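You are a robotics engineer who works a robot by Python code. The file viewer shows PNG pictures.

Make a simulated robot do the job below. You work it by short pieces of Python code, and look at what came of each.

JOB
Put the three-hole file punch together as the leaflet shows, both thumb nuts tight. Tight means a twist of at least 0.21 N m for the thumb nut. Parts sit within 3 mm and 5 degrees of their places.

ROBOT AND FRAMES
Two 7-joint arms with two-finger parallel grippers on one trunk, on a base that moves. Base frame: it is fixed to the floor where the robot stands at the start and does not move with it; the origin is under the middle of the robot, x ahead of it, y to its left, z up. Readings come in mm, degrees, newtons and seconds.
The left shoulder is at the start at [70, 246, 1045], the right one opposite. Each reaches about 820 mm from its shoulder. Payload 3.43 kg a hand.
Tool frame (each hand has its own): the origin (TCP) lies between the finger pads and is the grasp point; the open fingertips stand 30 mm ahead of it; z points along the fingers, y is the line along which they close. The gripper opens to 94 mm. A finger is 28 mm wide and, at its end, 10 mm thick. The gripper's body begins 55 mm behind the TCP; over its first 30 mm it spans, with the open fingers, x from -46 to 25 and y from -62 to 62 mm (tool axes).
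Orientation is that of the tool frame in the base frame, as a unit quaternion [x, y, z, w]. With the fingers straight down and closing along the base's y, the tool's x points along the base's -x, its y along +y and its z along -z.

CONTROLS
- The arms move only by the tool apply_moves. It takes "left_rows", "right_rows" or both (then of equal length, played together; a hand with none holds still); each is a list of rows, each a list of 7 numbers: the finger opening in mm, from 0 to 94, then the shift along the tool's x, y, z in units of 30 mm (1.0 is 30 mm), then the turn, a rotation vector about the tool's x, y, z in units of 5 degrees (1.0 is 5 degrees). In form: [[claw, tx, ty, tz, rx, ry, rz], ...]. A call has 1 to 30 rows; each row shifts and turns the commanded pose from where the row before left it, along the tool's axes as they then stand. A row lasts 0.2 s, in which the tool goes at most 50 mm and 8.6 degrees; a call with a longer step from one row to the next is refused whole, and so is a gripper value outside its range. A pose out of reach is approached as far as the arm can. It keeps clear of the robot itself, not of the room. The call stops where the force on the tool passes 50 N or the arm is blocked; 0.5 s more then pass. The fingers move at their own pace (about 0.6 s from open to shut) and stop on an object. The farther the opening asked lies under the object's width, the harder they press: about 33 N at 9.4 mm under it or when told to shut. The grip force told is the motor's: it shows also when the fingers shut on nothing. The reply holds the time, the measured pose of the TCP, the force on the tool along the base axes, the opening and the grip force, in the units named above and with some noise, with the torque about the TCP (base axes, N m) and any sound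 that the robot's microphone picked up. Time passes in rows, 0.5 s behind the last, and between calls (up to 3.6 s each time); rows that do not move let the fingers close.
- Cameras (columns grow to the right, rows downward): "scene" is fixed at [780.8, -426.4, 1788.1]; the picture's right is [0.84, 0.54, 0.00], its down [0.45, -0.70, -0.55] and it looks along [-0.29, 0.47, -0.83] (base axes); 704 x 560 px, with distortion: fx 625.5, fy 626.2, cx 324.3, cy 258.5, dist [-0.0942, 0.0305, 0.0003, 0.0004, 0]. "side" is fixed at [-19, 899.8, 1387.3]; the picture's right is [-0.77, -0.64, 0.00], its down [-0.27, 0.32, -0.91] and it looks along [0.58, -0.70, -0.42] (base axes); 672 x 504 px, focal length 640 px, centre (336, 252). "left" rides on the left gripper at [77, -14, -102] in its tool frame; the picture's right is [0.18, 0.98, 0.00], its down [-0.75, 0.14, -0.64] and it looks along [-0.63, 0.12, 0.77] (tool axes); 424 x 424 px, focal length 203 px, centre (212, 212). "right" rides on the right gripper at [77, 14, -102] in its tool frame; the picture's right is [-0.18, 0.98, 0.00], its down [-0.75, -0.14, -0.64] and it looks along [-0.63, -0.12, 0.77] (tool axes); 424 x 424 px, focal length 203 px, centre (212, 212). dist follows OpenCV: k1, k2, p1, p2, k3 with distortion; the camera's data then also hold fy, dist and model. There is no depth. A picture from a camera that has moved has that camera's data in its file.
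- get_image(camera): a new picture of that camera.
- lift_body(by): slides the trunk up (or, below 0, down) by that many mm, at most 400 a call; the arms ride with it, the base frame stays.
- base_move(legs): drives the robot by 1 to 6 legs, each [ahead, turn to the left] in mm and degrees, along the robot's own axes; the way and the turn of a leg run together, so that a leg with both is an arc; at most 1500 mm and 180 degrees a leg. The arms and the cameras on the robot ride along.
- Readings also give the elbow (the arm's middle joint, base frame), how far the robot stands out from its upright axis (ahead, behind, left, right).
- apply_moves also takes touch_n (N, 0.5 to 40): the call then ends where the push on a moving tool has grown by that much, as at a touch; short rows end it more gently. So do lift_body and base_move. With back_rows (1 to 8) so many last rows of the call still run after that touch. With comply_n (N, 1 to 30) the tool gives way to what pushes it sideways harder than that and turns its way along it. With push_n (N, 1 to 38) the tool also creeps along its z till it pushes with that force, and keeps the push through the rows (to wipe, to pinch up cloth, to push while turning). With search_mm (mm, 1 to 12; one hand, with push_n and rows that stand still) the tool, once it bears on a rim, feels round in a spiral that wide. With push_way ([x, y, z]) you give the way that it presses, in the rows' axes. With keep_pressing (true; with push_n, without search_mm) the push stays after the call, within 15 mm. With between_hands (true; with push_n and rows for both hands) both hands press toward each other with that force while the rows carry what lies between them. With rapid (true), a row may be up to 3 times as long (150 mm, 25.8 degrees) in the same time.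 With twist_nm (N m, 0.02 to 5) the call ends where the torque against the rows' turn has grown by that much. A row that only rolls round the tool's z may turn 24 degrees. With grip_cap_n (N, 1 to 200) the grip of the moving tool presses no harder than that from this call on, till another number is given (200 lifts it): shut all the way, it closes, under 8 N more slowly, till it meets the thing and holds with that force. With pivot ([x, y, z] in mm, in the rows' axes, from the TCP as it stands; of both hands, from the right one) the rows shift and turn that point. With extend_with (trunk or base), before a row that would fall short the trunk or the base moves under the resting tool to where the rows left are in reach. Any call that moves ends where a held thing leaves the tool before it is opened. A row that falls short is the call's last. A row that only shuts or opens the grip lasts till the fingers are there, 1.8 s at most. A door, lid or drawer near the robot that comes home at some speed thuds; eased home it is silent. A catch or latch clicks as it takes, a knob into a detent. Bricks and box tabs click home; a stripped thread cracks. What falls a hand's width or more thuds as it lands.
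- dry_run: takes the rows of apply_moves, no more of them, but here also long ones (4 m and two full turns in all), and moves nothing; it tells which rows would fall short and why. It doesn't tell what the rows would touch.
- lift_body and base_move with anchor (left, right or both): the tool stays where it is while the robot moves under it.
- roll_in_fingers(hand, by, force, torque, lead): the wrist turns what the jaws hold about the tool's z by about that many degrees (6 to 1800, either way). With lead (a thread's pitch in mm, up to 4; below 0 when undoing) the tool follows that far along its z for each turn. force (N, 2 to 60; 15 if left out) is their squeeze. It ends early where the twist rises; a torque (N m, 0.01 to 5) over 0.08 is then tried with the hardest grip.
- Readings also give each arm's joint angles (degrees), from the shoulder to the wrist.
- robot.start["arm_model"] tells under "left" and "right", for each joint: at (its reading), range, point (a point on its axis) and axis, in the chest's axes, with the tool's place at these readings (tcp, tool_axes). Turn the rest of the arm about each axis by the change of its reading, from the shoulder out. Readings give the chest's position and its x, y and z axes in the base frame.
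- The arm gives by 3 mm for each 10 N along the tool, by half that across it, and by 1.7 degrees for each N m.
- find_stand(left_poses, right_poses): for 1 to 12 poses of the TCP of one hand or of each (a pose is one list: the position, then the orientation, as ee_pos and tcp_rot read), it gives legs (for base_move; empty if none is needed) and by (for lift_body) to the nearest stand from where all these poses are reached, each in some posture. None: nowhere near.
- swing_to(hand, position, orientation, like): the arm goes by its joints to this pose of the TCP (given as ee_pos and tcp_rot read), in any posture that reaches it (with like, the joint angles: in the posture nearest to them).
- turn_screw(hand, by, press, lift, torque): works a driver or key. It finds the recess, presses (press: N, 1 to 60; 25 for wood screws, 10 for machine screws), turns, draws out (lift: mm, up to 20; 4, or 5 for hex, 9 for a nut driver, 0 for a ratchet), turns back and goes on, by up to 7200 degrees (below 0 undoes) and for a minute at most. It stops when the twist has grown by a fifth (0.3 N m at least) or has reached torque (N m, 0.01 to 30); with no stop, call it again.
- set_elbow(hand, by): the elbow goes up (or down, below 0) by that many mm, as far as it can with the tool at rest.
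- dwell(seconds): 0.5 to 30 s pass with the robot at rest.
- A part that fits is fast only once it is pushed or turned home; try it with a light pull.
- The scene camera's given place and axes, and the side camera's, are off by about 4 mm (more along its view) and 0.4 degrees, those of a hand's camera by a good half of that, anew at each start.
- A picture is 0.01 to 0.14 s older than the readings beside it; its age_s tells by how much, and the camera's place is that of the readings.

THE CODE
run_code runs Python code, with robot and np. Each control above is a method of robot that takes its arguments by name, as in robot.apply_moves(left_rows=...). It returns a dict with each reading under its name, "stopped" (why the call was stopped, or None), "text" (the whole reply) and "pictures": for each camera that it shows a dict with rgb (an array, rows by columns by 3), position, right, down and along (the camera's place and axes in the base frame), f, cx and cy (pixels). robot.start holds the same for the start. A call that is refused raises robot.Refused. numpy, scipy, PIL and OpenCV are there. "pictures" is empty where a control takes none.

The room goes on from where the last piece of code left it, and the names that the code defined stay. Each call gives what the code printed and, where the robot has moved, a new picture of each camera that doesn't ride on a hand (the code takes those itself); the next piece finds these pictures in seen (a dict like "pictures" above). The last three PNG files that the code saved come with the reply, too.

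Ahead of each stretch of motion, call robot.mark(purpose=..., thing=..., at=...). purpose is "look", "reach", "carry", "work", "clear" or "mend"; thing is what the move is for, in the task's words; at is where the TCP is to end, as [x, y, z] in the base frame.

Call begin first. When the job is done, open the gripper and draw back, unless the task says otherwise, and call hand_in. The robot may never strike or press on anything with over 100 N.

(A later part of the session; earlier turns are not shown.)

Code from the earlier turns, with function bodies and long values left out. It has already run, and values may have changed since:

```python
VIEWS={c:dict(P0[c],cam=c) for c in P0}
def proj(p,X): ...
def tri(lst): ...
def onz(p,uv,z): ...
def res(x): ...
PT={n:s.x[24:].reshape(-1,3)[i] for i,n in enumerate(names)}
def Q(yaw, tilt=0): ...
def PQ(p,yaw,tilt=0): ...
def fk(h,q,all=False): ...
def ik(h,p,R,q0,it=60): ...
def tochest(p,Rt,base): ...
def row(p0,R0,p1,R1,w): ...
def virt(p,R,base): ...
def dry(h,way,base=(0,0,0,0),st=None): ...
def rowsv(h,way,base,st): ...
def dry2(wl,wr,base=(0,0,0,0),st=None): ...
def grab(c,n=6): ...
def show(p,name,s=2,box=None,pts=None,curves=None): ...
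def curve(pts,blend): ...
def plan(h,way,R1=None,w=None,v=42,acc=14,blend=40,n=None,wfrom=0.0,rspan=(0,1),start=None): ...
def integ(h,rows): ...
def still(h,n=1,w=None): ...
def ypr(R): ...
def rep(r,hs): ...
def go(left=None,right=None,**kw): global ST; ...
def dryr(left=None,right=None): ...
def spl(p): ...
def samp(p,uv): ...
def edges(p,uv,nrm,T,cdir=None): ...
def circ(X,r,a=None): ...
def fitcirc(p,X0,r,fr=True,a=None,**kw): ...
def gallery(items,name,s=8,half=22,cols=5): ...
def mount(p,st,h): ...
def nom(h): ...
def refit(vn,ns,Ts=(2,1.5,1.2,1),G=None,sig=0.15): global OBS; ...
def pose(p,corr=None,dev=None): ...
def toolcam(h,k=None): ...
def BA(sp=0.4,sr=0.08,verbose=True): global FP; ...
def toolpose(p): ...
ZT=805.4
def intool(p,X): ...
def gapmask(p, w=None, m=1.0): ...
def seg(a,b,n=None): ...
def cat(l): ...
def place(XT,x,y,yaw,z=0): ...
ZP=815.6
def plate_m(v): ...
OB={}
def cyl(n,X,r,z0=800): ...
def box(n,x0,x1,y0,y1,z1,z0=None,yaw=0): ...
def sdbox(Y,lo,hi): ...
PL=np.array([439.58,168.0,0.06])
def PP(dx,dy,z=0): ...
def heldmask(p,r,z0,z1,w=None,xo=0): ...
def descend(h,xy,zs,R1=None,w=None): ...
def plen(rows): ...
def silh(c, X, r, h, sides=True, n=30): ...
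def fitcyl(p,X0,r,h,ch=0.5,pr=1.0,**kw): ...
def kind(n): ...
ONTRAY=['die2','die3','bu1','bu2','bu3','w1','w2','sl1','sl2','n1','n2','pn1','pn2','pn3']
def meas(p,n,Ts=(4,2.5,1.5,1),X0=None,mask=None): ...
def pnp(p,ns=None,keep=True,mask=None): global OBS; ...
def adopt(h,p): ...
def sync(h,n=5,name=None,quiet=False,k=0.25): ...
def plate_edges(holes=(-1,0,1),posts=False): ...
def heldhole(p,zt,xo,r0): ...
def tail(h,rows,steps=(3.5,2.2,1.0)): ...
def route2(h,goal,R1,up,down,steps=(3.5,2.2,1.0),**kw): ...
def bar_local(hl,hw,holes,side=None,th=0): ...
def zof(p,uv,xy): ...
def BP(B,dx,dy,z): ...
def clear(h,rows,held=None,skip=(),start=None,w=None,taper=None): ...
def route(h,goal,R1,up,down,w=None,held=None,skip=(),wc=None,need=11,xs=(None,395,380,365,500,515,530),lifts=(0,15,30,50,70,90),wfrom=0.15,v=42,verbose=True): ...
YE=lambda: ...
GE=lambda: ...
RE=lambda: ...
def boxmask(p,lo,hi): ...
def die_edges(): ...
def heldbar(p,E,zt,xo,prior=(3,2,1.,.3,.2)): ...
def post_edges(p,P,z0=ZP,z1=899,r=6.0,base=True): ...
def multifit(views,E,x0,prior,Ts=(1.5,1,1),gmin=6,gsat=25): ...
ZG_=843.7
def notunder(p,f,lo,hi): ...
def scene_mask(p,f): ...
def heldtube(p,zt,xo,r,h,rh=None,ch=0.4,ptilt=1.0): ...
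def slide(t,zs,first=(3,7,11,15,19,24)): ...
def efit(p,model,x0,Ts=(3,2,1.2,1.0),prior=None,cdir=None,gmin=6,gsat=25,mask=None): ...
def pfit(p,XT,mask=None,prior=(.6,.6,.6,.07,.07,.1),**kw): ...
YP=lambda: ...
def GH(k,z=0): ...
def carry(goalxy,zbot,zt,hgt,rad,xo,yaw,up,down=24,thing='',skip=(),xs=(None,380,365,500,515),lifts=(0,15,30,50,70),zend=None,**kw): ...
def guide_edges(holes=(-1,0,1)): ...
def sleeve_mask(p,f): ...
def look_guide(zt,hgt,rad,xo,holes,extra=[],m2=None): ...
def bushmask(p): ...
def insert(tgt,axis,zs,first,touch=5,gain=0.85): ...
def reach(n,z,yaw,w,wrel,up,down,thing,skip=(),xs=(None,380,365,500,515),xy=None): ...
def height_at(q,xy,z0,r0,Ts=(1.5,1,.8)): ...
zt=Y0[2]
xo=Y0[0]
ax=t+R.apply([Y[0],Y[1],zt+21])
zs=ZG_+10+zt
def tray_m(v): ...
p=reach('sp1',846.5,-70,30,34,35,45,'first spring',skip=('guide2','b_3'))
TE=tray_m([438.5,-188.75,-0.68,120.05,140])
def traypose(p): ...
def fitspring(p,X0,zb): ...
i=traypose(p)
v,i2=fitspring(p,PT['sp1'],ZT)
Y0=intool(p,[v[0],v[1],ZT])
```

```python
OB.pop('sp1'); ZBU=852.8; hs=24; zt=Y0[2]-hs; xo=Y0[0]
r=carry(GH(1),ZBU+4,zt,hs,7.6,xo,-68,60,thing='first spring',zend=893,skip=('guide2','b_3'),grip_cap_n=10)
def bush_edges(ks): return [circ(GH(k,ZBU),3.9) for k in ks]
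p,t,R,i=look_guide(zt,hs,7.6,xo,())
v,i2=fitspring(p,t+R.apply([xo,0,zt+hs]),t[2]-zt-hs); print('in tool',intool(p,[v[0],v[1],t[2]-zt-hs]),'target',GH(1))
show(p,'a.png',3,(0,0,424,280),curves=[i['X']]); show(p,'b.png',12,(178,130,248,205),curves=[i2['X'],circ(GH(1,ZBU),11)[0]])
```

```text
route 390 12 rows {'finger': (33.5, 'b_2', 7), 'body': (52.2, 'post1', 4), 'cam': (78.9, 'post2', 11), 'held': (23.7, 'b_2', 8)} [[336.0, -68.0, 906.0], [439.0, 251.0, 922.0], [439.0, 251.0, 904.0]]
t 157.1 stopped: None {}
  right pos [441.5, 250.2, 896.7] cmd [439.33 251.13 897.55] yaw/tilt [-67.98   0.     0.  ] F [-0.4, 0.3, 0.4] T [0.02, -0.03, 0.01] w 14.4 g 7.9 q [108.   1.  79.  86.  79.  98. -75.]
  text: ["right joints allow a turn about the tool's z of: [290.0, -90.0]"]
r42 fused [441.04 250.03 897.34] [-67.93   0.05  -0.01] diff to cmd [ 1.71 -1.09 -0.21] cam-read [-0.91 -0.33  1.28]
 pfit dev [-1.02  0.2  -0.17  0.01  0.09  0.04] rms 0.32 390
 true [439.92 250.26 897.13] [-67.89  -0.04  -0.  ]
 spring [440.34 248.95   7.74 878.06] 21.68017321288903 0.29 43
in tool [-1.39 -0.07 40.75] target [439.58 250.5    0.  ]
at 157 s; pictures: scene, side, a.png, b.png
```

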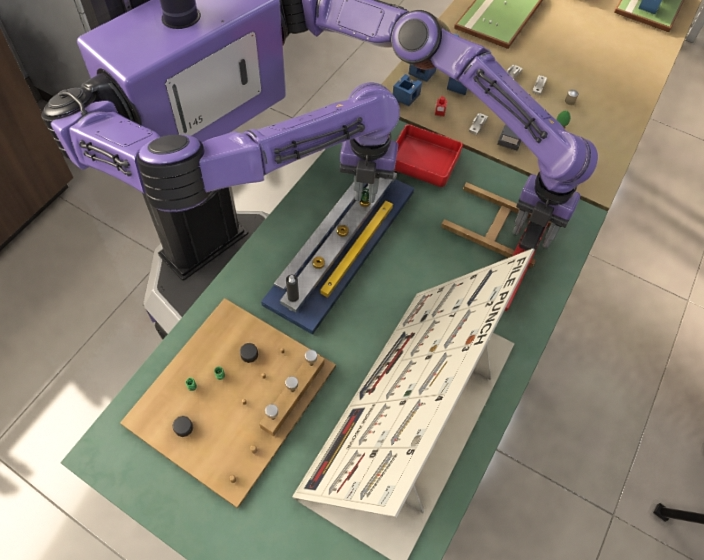

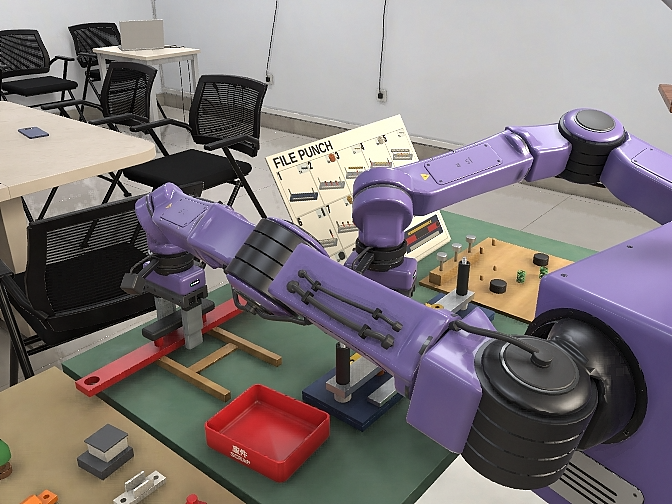

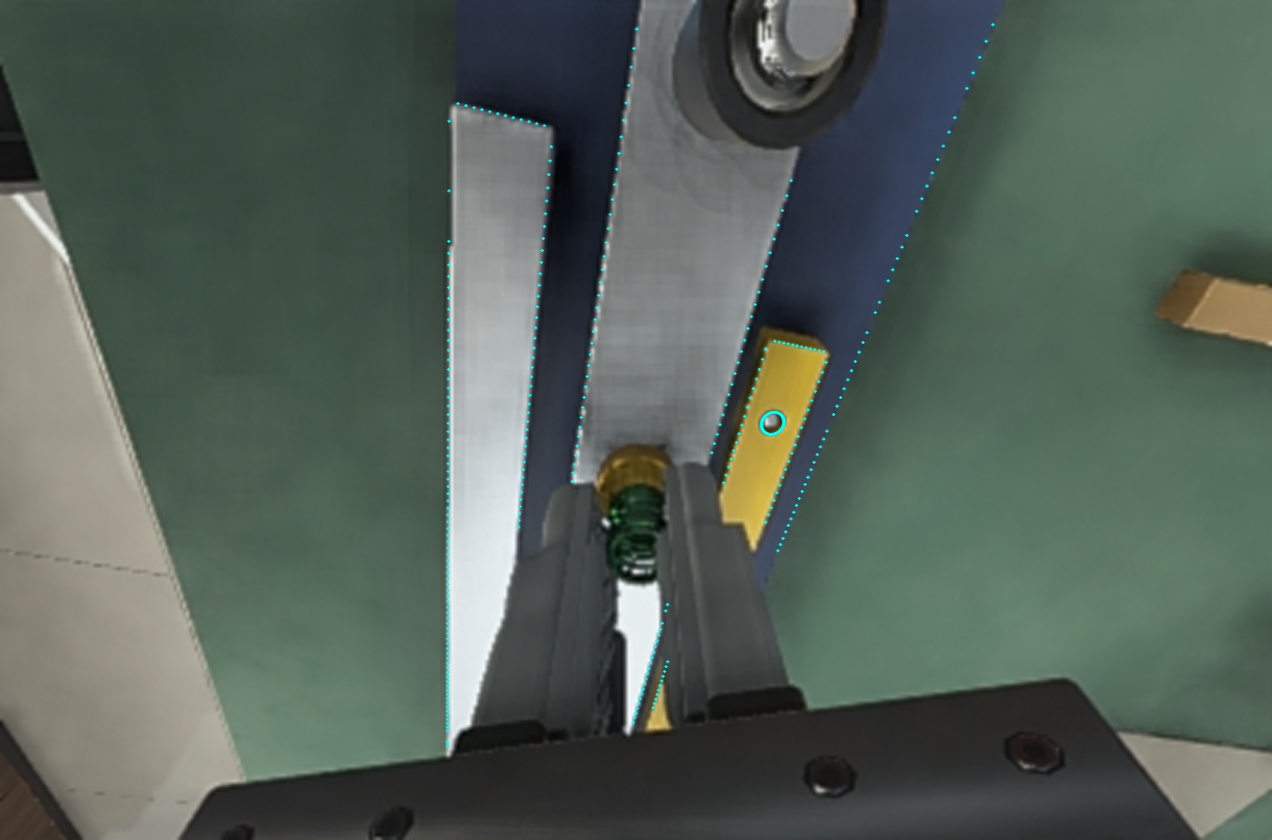

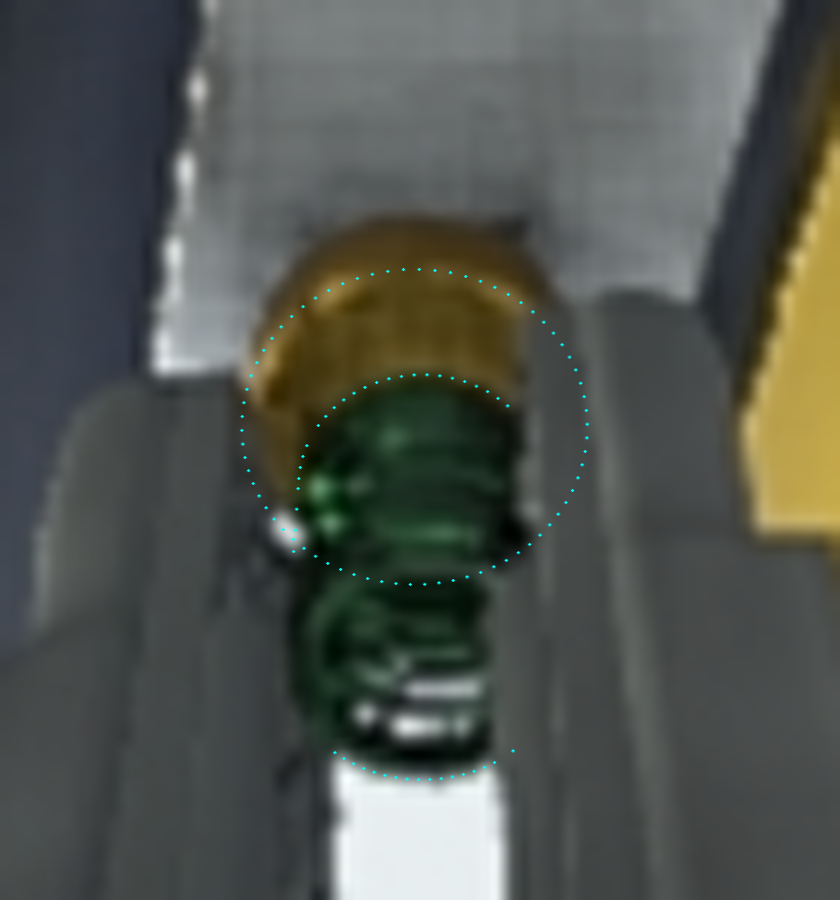

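```python
zs=ZBU+zt+hs
ax=t+R.apply([-1.15,0,zt+hs])
r=insert(GH(1)+[0,.15,0],ax,zs,(0.8,1.8),touch=2.5)
p,t,R,i=look_guide(zt,hs,7.6,xo,())
v,i2=fitspring(p,t+R.apply([xo,0,zt+hs]),t[2]-zt-hs); print('in tool',intool(p,[v[0],v[1],t[2]-zt-hs]),'target',GH(1))
show(p,'b.png',12,(178,130,248,205),curves=[i2['X'],circ(GH(1,ZBU),11)[0]])
```

```text
t 158.8 stopped: stopped in row 6 (right hand): the force on the tool changed by as much as was asked; the commanded pose now lies on the row's line, as far along as the tool got {}
  right pos [440.0, 252.3, 893.9] cmd [440.  252.3 893.9] yaw/tilt [-67.98  -0.16  -0.03] F [0.5, 0.0, 0.5] T [0.02, -0.01, 0.01] w 14.4 g 8.1 q [107.   1.  79.  86.  78.  98. -74.]
  text: ["right joints allow a turn about the tool's z of: [290.0, -90.0]", "stopped in row 6 (right hand): the force on the tool changed by as much as was asked; the commanded pose now lies on the row's line, as far along as the tool got"]
 seat expected 893.6
r43 fused [440.   251.93 893.87] [-67.95  -0.1   -0.03] diff to cmd [-0.   -0.37 -0.03] cam-read [-0.   -0.75 -0.05]
 pfit dev [-0.17  0.11 -0.69  0.01  0.06  0.06] rms 0.29 382
 true [439.81 252.07 893.16] [-67.88  -0.16  -0.02]
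 spring [439.56 253.35   7.45 878.24] 25.841072062173225 0.3 58
in tool [ 1.24  0.36 40.75] target [439.58 250.5    0.  ]
at 159 s; pictures: scene, side, b.png
```

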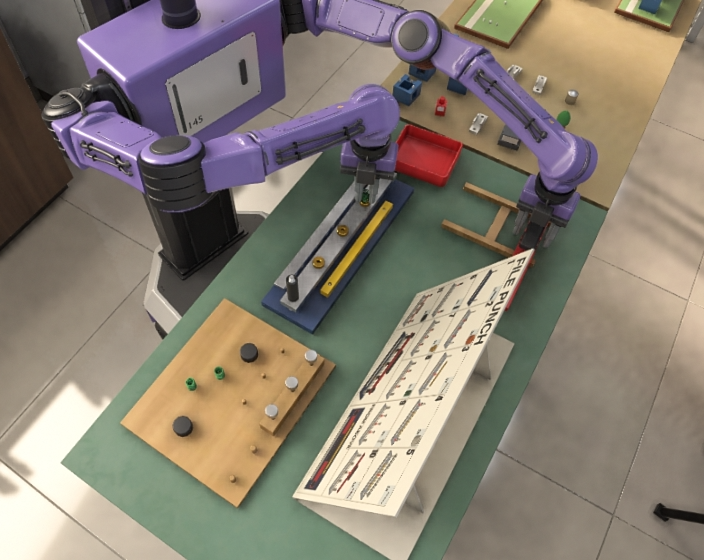

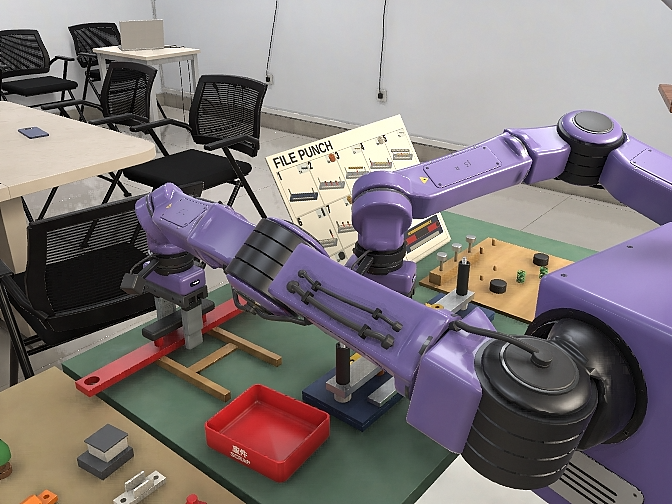

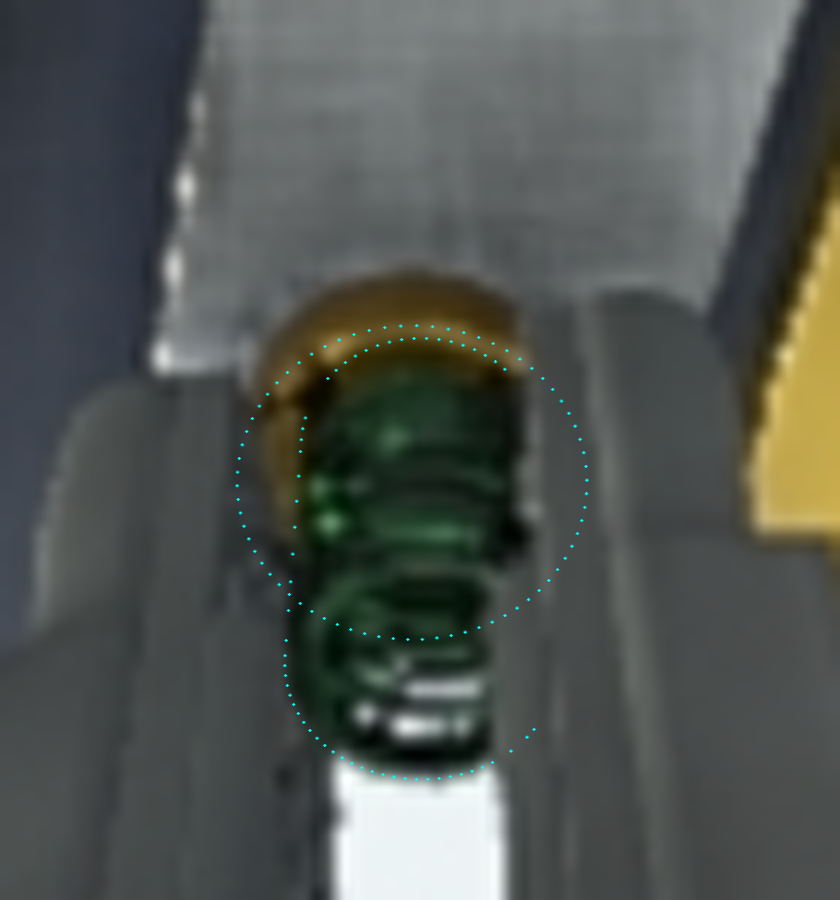

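```python
cyl('sp_3',GH(1,877.5),7.6,853)
p=reach('sp3',846.5,-80,30,30,50,45,'second spring',skip=('guide2','b_3'))
i=traypose(p); v,i2=fitspring(p,PT['sp3'],ZT); Y0=intool(p,[v[0],v[1],ZT]); print(Y0)
show(p,'b.png',12,(185,145,245,205),curves=[i2['X']])
sc=grab('scene',4); u,v_=proj(sc,GH(1,860))[0]; show(sc,'c.png',14,(u-25,v_-25,u+25,v_+25))
```

```text
route 542 16 rows {'finger': (15.1, 'sp_3', 0), 'body': (66.6, 'post2', 0), 'cam': (69.7, 'post2', 0)} [[440.0, 252.0, 943.0], [380.0, 2.0, 943.0], [379.0, -214.0, 892.0], [379.0, -214.0, 853.0]]
{'finger': (6.6, 'sp_3', 0), 'body': (56.9, 'post2', 0), 'cam': (59.3, 'post2', 0)}
t 163.4 stopped: None {}
  right pos [377.1, -212.9, 846.6] cmd [ 378.9 -213.9  846.5] yaw/tilt [-79.93  -0.07  -0.09] F [0.5, -0.6, 1.0] T [-0.02, -0.02, -0.02] w 29.5 g 0.0 q [ 117.   71.   58.  106.   66.   98. -112.]
  text: ["right joints allow a turn about the tool's z of: [290.0, -60.0]"]
r44 fused [ 377.19 -212.8   846.44] [-79.93  -0.06  -0.1 ] diff to cmd [-1.71  1.1  -0.06] cam-read [ 0.18  0.19 -0.33]
no landmarks
 pfit dev [-0.   -0.04  0.42  0.    0.01  0.05] rms 0.24 76
 true [ 377.24 -212.84  846.86] [-79.88  -0.07  -0.09]
 spring [ 378.86 -215.04    7.72  825.63] 20.230544239251117 0.28 84
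[-2.39  1.27 41.46]
at 163 s; pictures: scene, side, a.png, b.png, c.png
```

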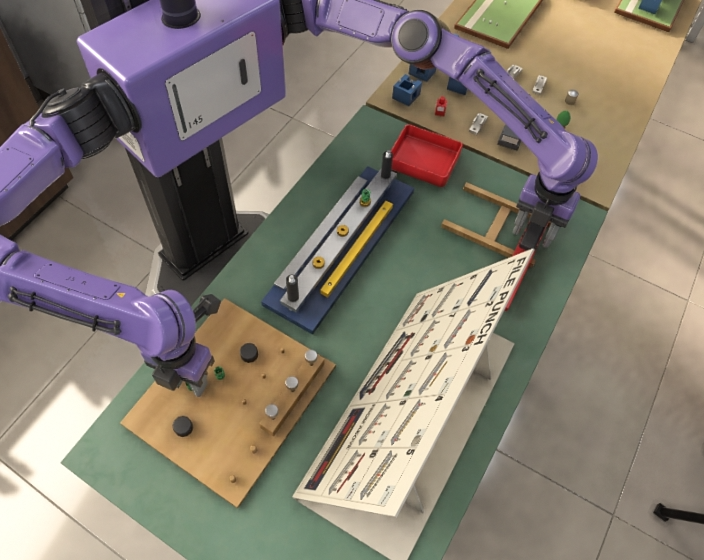

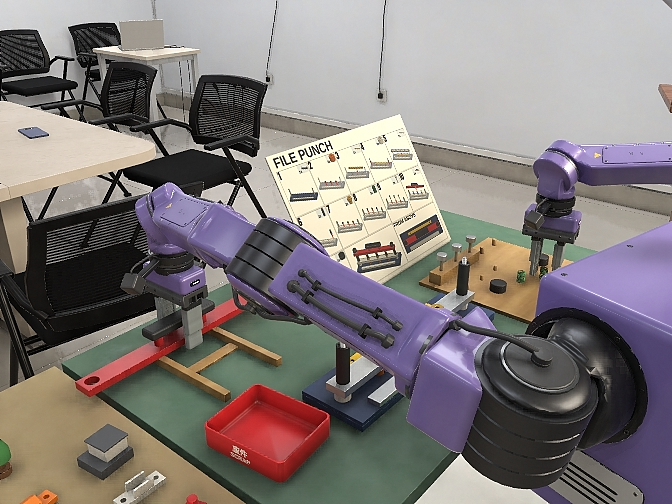

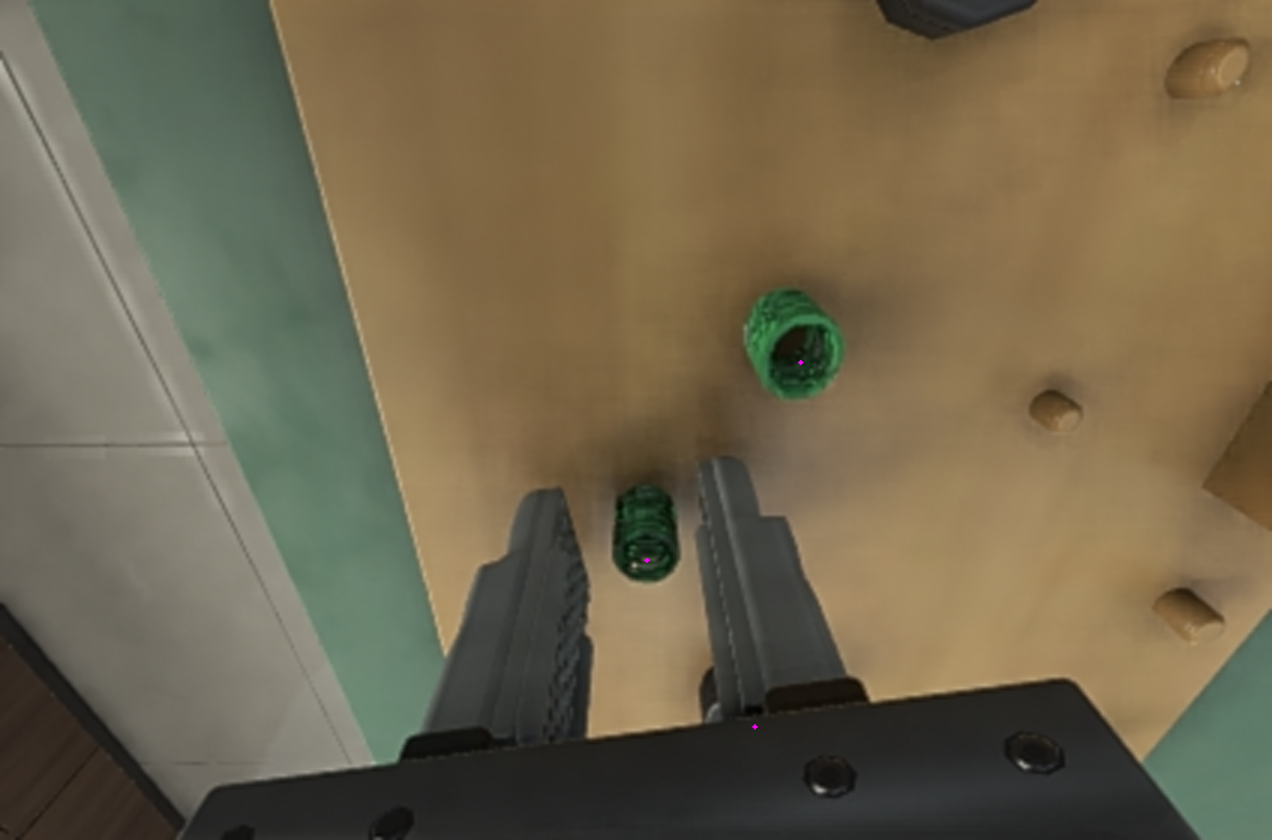

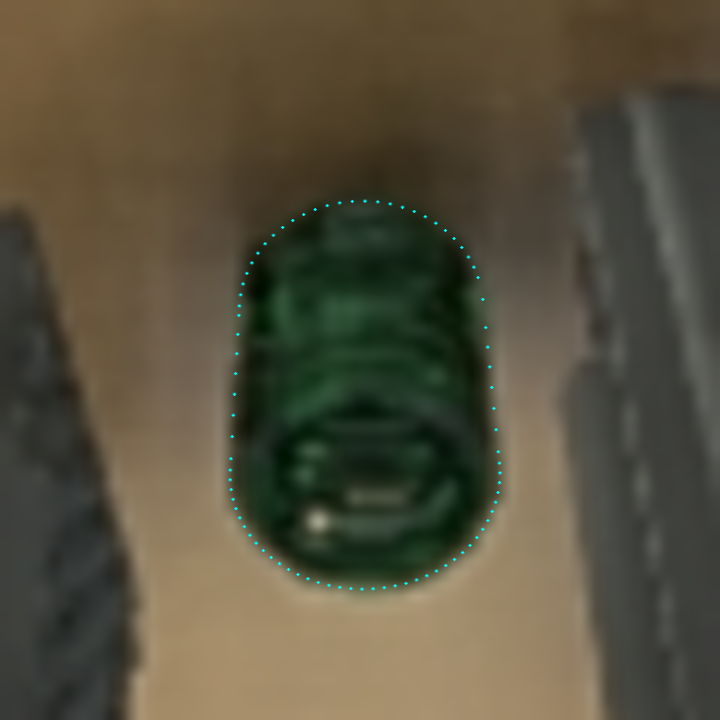

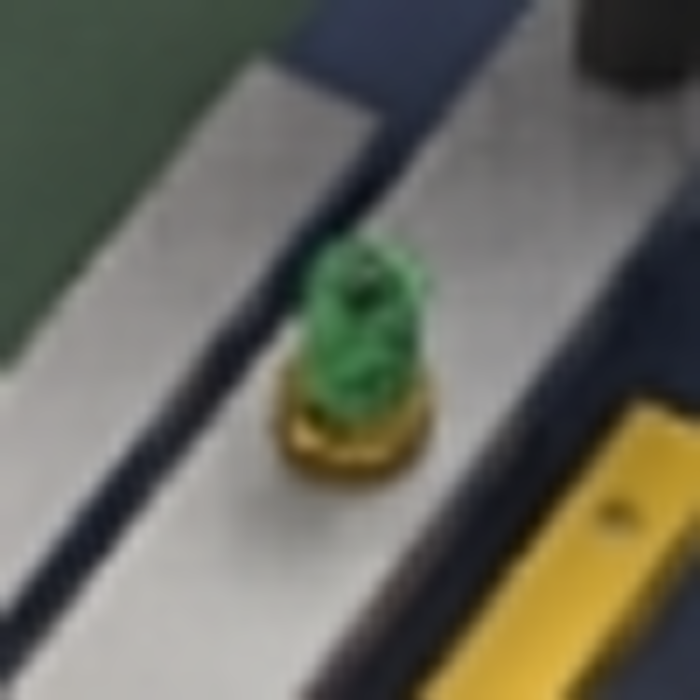

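```python
OB.pop('sp3'); zt=Y0[2]-hs; xo=-1.6
r=carry(GH(0),ZBU+5,zt,hs,7.6,xo,-80,60,thing='second spring',zend=894,skip=('guide2','b_2'))
def springmask(ks):
    def mk(p):
        a=heldmask(p,7.6,zt,zt+hs,xo=xo); c=pose(p)[1]
        def g(X,uv):
            ok=a(X,uv)
            for s in np.linspace(0.4,0.998,90):
                Z=c+(X-c)*s
                for k in (-1,0,1):
                    d=np.hypot(*(Z[:,:2]-GH(k)[:2]).T); ok[(d<12)&(Z[:,2]<854)&(Z[:,2]>843)]=0
                    if k in ks: ok[(d<ks[k][0])&(Z[:,2]<ks[k][1])&(Z[:,2]>850)]=0
            return ok
        return g
    return mk
p,t,R,i=look_guide(zt,hs,7.6,xo,(),m2=springmask({1:(9,878)}))
v,i2=fitspring(p,t+R.apply([xo,0,zt+hs]),t[2]-zt-hs); Y=intool(p,[v[0],v[1],t[2]-zt-hs]); print('in tool',Y,Y[0]+.23*(24-(v[3]-(t[2]-zt-hs))),'target',GH(0))
show(p,'a.png',3,(0,0,424,280),curves=[i['X'],circ(GH(1,ZBU),11)[0],circ(GH(1,876),7.5)[0]]); show(p,'b.png',12,(178,130,248,205),curves=[i2['X'],circ(GH(0,ZBU),11)[0]])
```

```text
route 446 14 rows {'finger': (13.9, 's_1', 8), 'body': (61.9, 'post1', 6), 'cam': (95.1, 'post1', 5), 'held': (28.9, 'b_1', 10)} [[377.0, -213.0, 907.0], [380.0, 2.0, 923.0], [439.0, 169.0, 923.0], [439.0, 169.0, 906.0]]
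t 168.3 stopped: None {}
  right pos [441.1, 167.6, 899.7] cmd [439.42 169.03 899.26] yaw/tilt [-79.93  -0.07  -0.09] F [0.0, 0.5, -0.7] T [0.01, -0.01, -0.05] w 15.4 g 8.9 q [109.  15.  77.  96.  78.  98. -67.]
  text: ["right joints allow a turn about the tool's z of: [280.0, -100.0]"]
r45 fused [440.85 167.66 900.47] [-79.92  -0.01  -0.12] diff to cmd [ 1.43 -1.37  1.21] cam-read [-0.5   0.11  1.53]
 pfit dev [ 0.35 -0.   -0.68  0.01  0.02  0.06] rms 0.27 318
 true [441.26 167.67 899.78] [-79.86  -0.03  -0.11]
 spring [441.3  165.78   7.22 880.55] 22.228486413178416 0.39 64
in tool [-1.79 -0.25 41.46] -1.3823991079589455 target [439.7  167.45   0.  ]
at 168 s; pictures: scene, side, a.png, b.png
```

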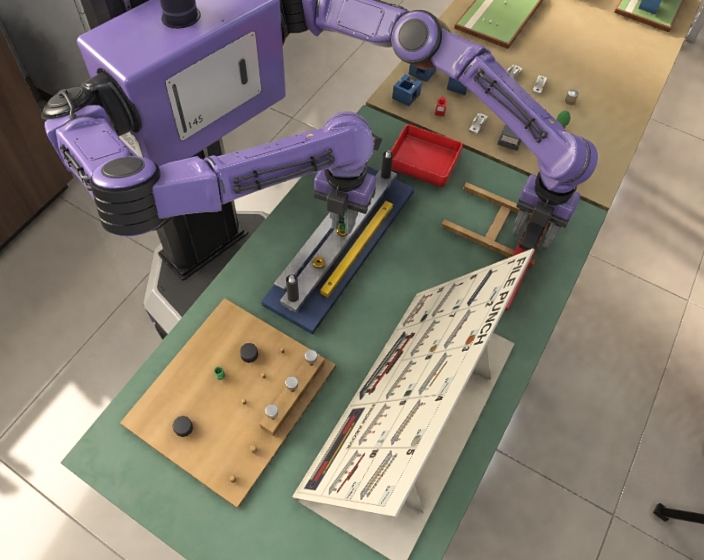

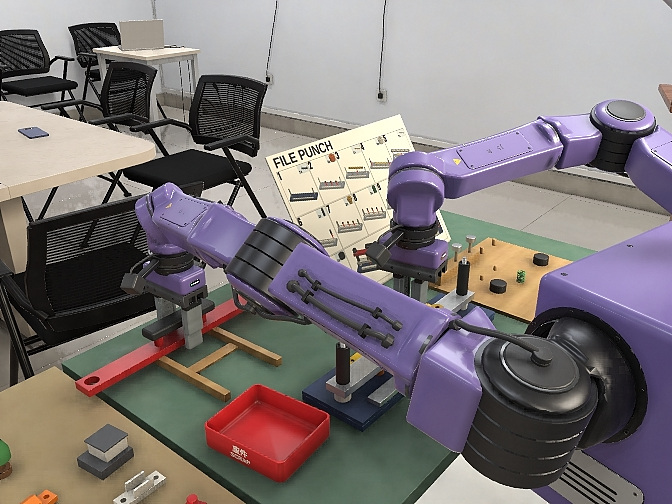

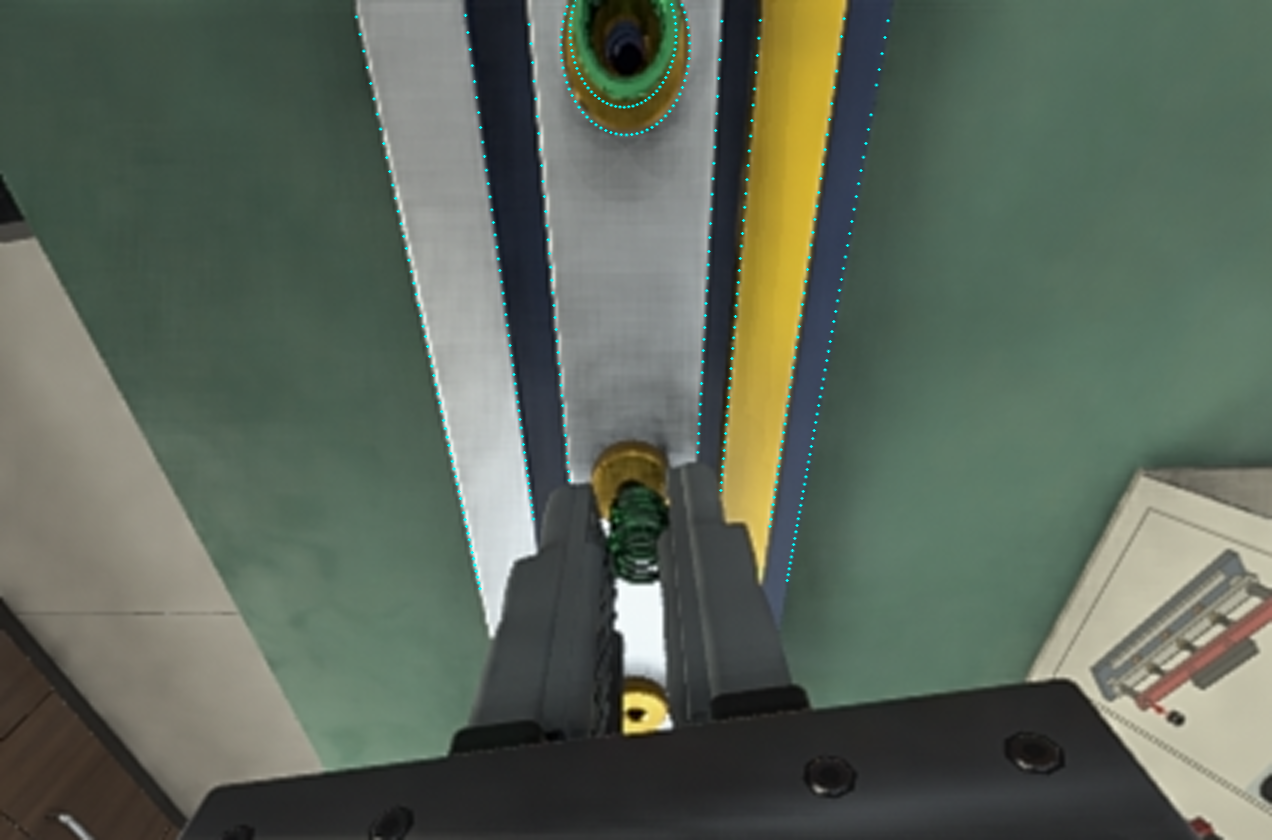

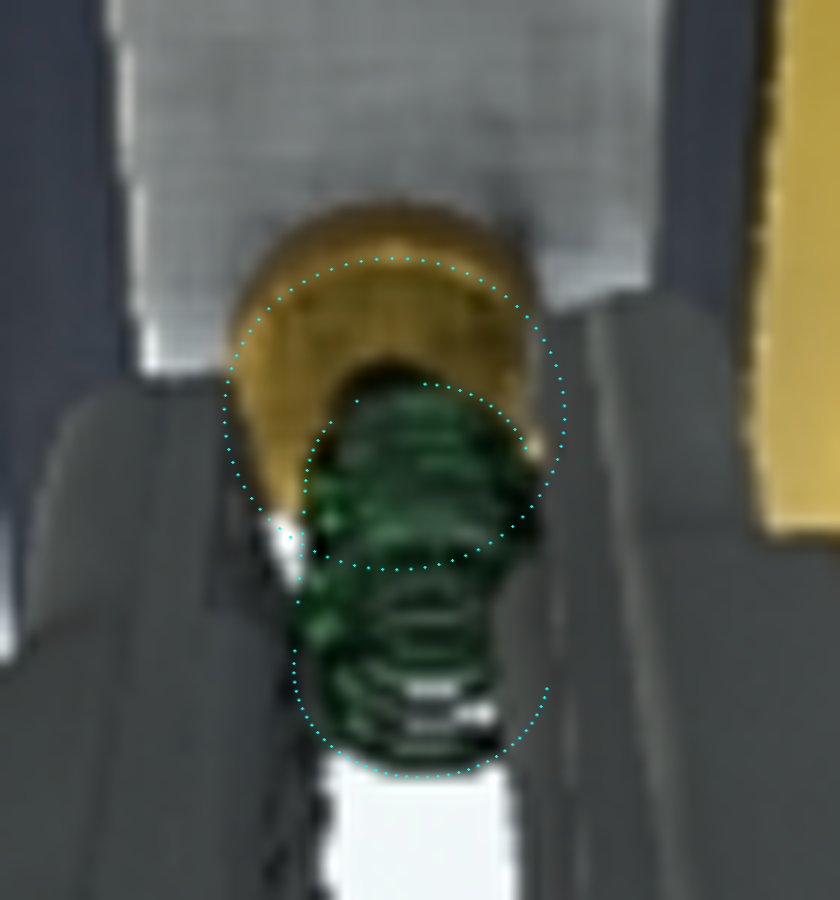

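```python
zs=ZBU+zt+hs
ax=t+R.apply([-1.45,0,zt+hs])
r=insert(GH(0)+[0,.1,0],ax,zs,(1,2.5),touch=2.5)
p,t,R,i=look_guide(zt,hs,7.6,xo,(),m2=springmask({1:(9,878)})); print('axis',t+R.apply([-1.45,0,zt+hs]),GH(0))
show(p,'b.png',12,(178,130,248,205),curves=[circ(GH(0,ZBU),11)[0]])
```

```text
t 170.0 stopped: stopped in row 6 (right hand): the force on the tool changed by as much as was asked; the commanded pose now lies on the row's line, as far along as the tool got {}
  right pos [439.3, 169.7, 893.6] cmd [439.3 169.7 893.6] yaw/tilt [-79.93  -0.07  -0.09] F [0.3, 0.4, 0.6] T [0.04, 0.0, 0.0] w 15.4 g 8.8 q [108.  15.  77.  96.  78.  97. -67.]
  text: ["right joints allow a turn about the tool's z of: [280.0, -100.0]", "stopped in row 6 (right hand): the force on the tool changed by as much as was asked; the commanded pose now lies on the row's line, as far along as the tool got"]
 seat expected 894.3
r46 fused [439.6  169.55 893.47] [-79.89  -0.09  -0.12] diff to cmd [ 0.3  -0.15 -0.13] cam-read [ 0.61 -0.3  -0.26]
 pfit dev [ 0.18 -0.   -0.2   0.01  0.03  0.04] rms 0.28 319
 true [439.79 169.56 893.26] [-79.84  -0.12  -0.12]
axis [439.96 168.05 851.81] [439.7  167.45   0.  ]
at 170 s; pictures: scene, side, b.png
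```

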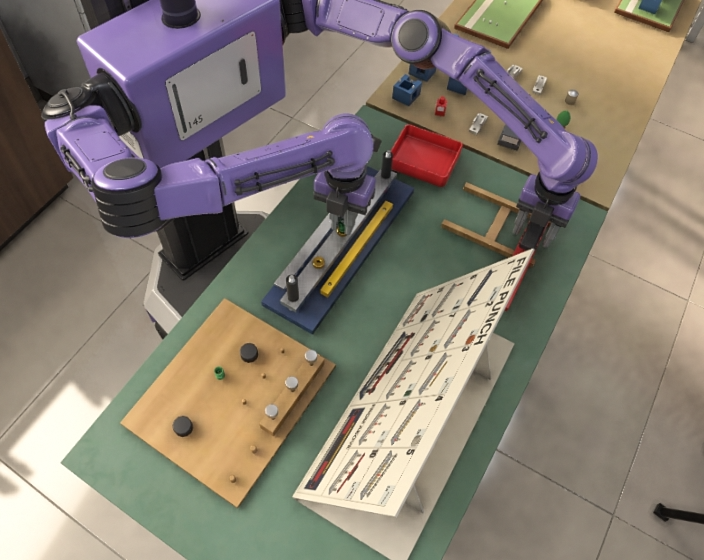

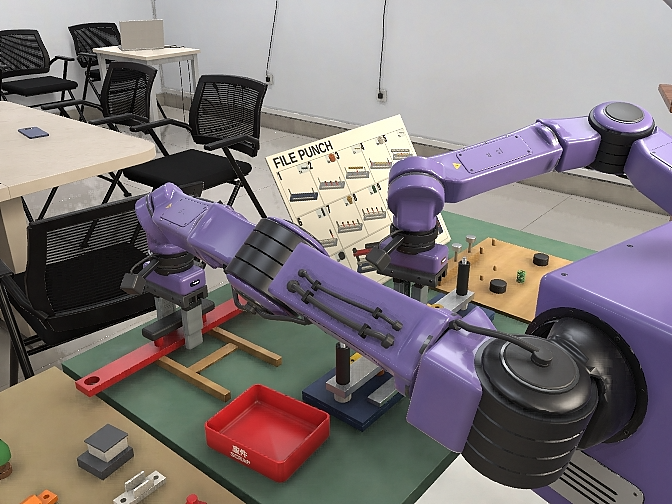

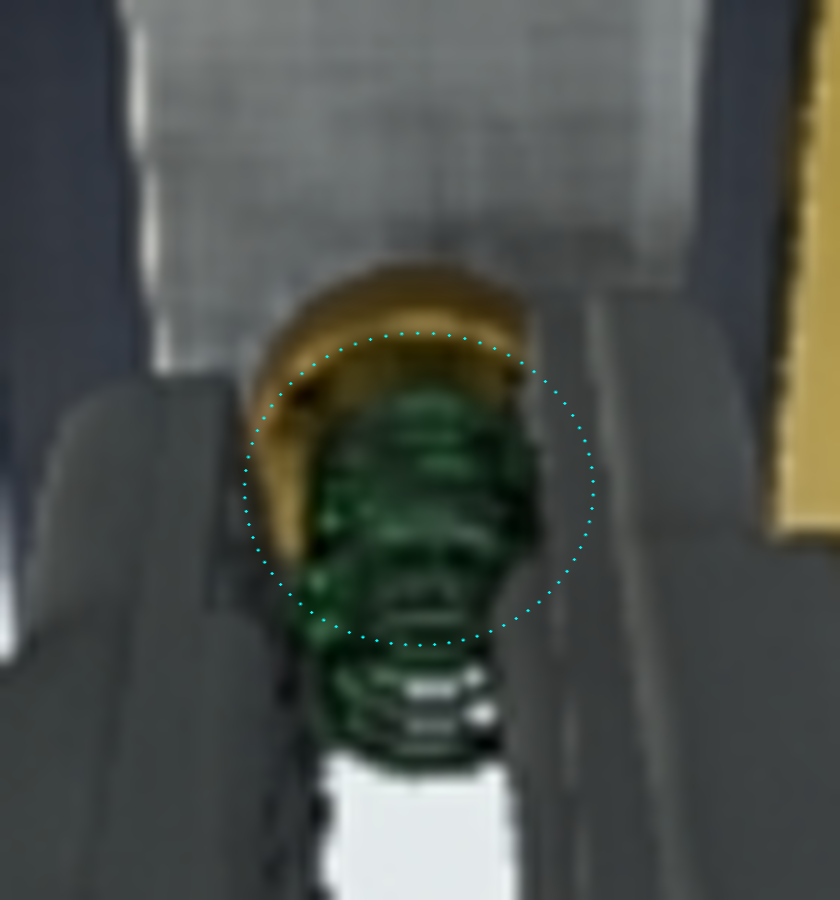

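```python
cyl('sp_2',GH(0,877.5),7.6,853)
p=reach('sp2',846.5,-80,30,30,50,45,'third spring',skip=('guide2','b_2'),xy=np.array([406.2,-172.6]))
i=traypose(p); v,i2=fitspring(p,PT['sp2'],ZT); Y0=intool(p,[v[0],v[1],ZT]); print(Y0,Y0[0]+.23*(24-(v[3]-ZT)))
show(p,'b.png',12,(185,145,245,205),curves=[i2['X']])
```

```text
route 423 13 rows {'finger': (11.0, 's_1', 6), 'body': (70.2, 'post1', 7), 'cam': (84.9, 'post1', 9)} [[440.0, 170.0, 943.0], [380.0, 2.0, 943.0], [406.0, -173.0, 892.0], [406.0, -173.0, 853.0]]
{'finger': (7.1, 'sp_2', 1), 'body': (57.3, 'pn3', 16), 'cam': (84.9, 'post1', 10)}
t 174.0 stopped: None {}
  right pos [406.4, -174.3, 846.5] cmd [ 406.2 -172.6  846.5] yaw/tilt [-79.93  -0.07  -0.09] F [-0.1, -0.5, -0.6] T [0.02, 0.02, 0.01] w 30.5 g 0.2 q [ 114.   63.   60.  104.   69.   95. -106.]
  text: ["right joints allow a turn about the tool's z of: [280.0, -60.0]"]
r47 fused [ 406.28 -173.81  846.69] [-79.86  -0.03  -0.1 ] diff to cmd [ 0.08 -1.21  0.19] cam-read [-0.23  0.99  0.37]
 pnp dev [-0.7   0.17 -0.11  0.01  0.03 -0.  ] [('n1', np.float64(15.0), [0.0, -0.0])]
 true [ 405.53 -173.61  846.56] [-79.87  -0.06  -0.09]
 pfit dev [-0.67  0.1  -0.48  0.02  0.03  0.03] rms 0.39 143
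 true [ 405.61 -173.68  846.19] [-79.83  -0.06  -0.08]
 spring [ 406.71 -173.98    7.77  825.46] 20.05742349105776 0.29 85
[-0.44  1.09 40.79] 0.4624367478368247
at 174 s; pictures: scene, side, a.png, b.png
```

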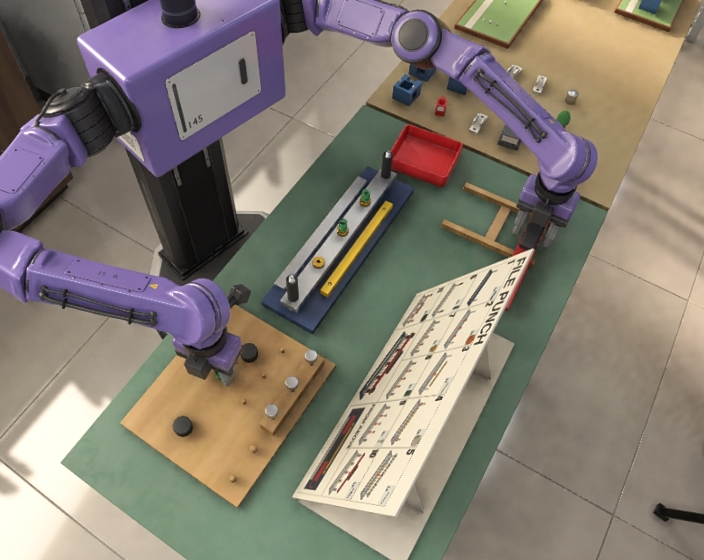

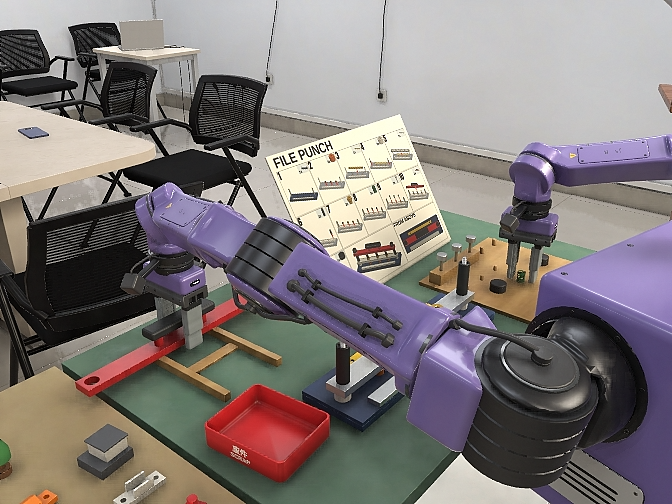

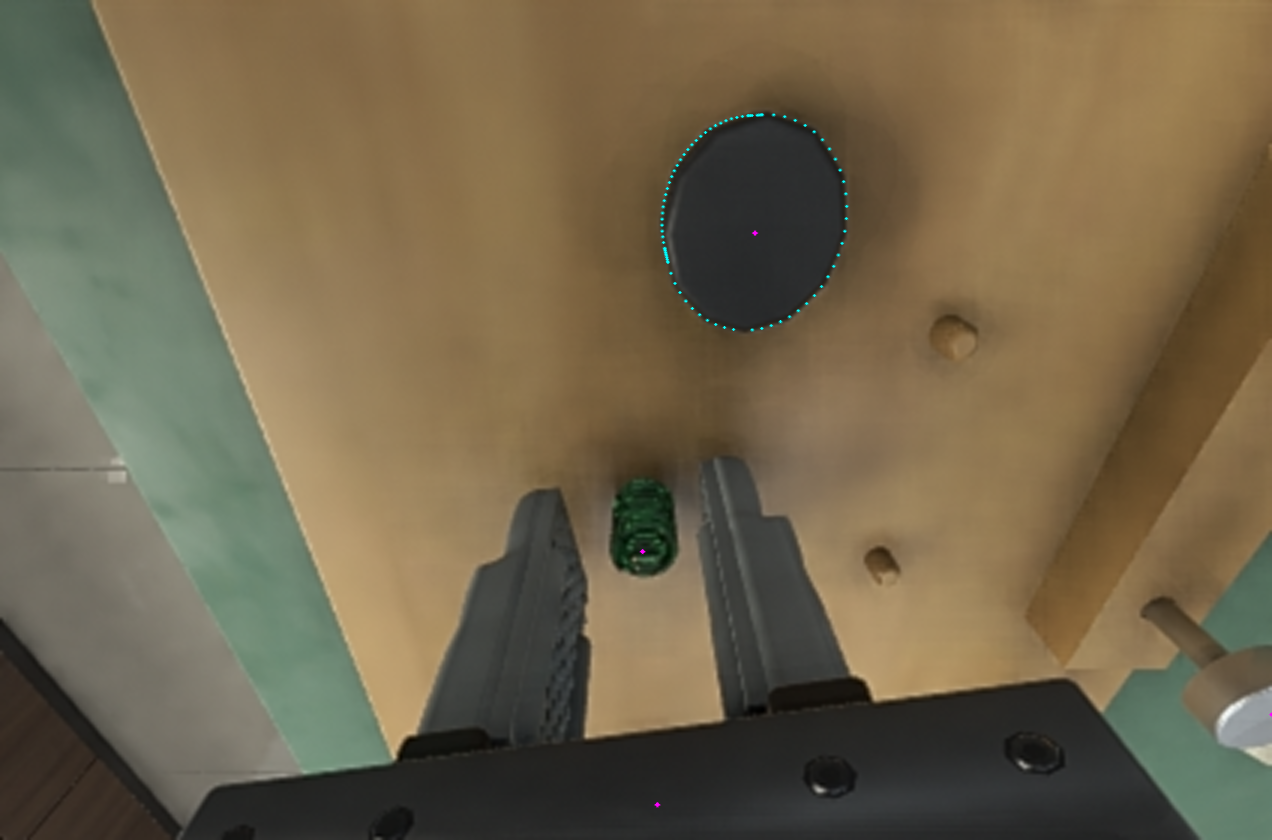

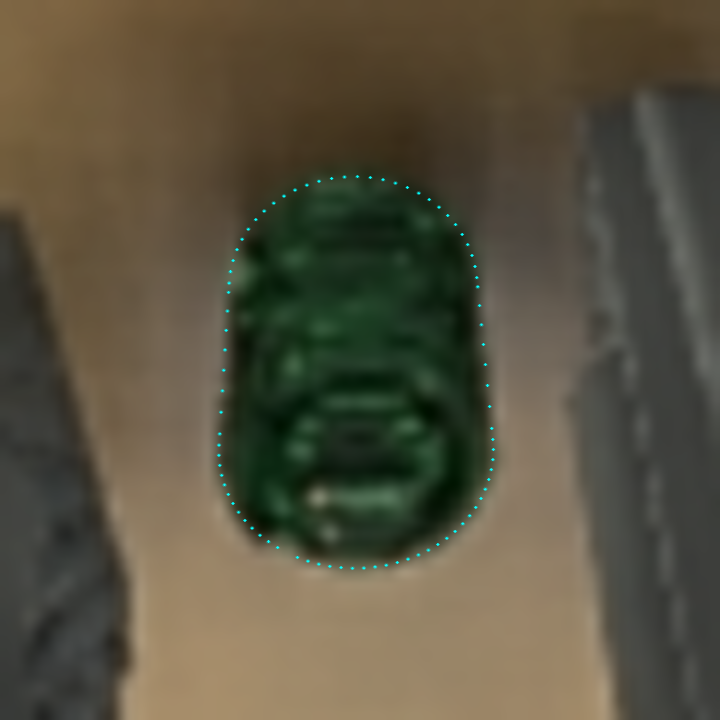

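```python
OB.pop('sp2'); zt=Y0[2]-hs; xo=0.5
r=carry(GH(-1),ZBU+5,zt,hs,7.6,xo,-80,60,thing='third spring',zend=893,skip=('guide2','b_1'))
p,t,R,i=look_guide(zt,hs,7.6,xo,(),m2=springmask({1:(9,878),0:(9,878)}),extra=[])
v,i2=fitspring(p,t+R.apply([xo,0,zt+hs]),t[2]-zt-hs); Y=intool(p,[v[0],v[1],t[2]-zt-hs]); print('in tool',Y,Y[0]+.23*(24-(v[3]-(t[2]-zt-hs))),'target',GH(-1))
Xb,rb,ib=fitcirc(p,GH(0,ZBU),11,Ts=(3,2,1),gmin=3,gsat=12); print('middle bush seen',Xb-GH(0),rb,ib['n'])
show(p,'a.png',3,(0,0,424,280),curves=[i['X'],circ(GH(0,ZBU),11)[0],circ(GH(0,876),7.5)[0]]); show(p,'b.png',12,(178,130,248,205),curves=[i2['X'],circ(GH(-1,ZBU),11)[0]])
```

```text
route 333 11 rows {'finger': (11.6, 'post1', 7), 'body': (64.0, 'post1', 10), 'cam': (92.5, 'post1', 4), 'held': (23.4, 's_1', 7)} [[406.0, -174.0, 906.0], [380.0, 2.0, 938.0], [440.0, 84.0, 923.0], [440.0, 84.0, 905.0]]
t 178.6 stopped: None {}
  right pos [440.2, 83.4, 898.8] cmd [439.9   83.91 898.59] yaw/tilt [-79.93  -0.07  -0.09] F [-0.4, 0.3, -0.5] T [-0.03, 0.01, 0.0] w 14.7 g 7.4 q [111.  29.  74. 102.  77.  97. -75.]
  text: ["right joints allow a turn about the tool's z of: [290.0, -90.0]"]
r48 fused [440.49  83.42 898.57] [-79.88  -0.13  -0.08] diff to cmd [ 0.59 -0.48 -0.02] cam-read [ 0.58  0.05 -0.47]
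 pfit dev [-0.24 -0.41 -0.05 -0.01  0.03  0.06] rms 0.25 341
 true [440.28  82.99 898.54] [-79.82  -0.16  -0.1 ]
 spring [440.07  82.77   7.52 878.82] 21.07037618229333 0.36 57
in tool [-0.13 -0.13 40.79] 0.5465802379826622 target [439.82  84.4    0.  ]
middle bush seen [ -0.11   0.44 852.8 ] 10.910405945063209 41
at 179 s; pictures: scene, side, a.png, b.png
```

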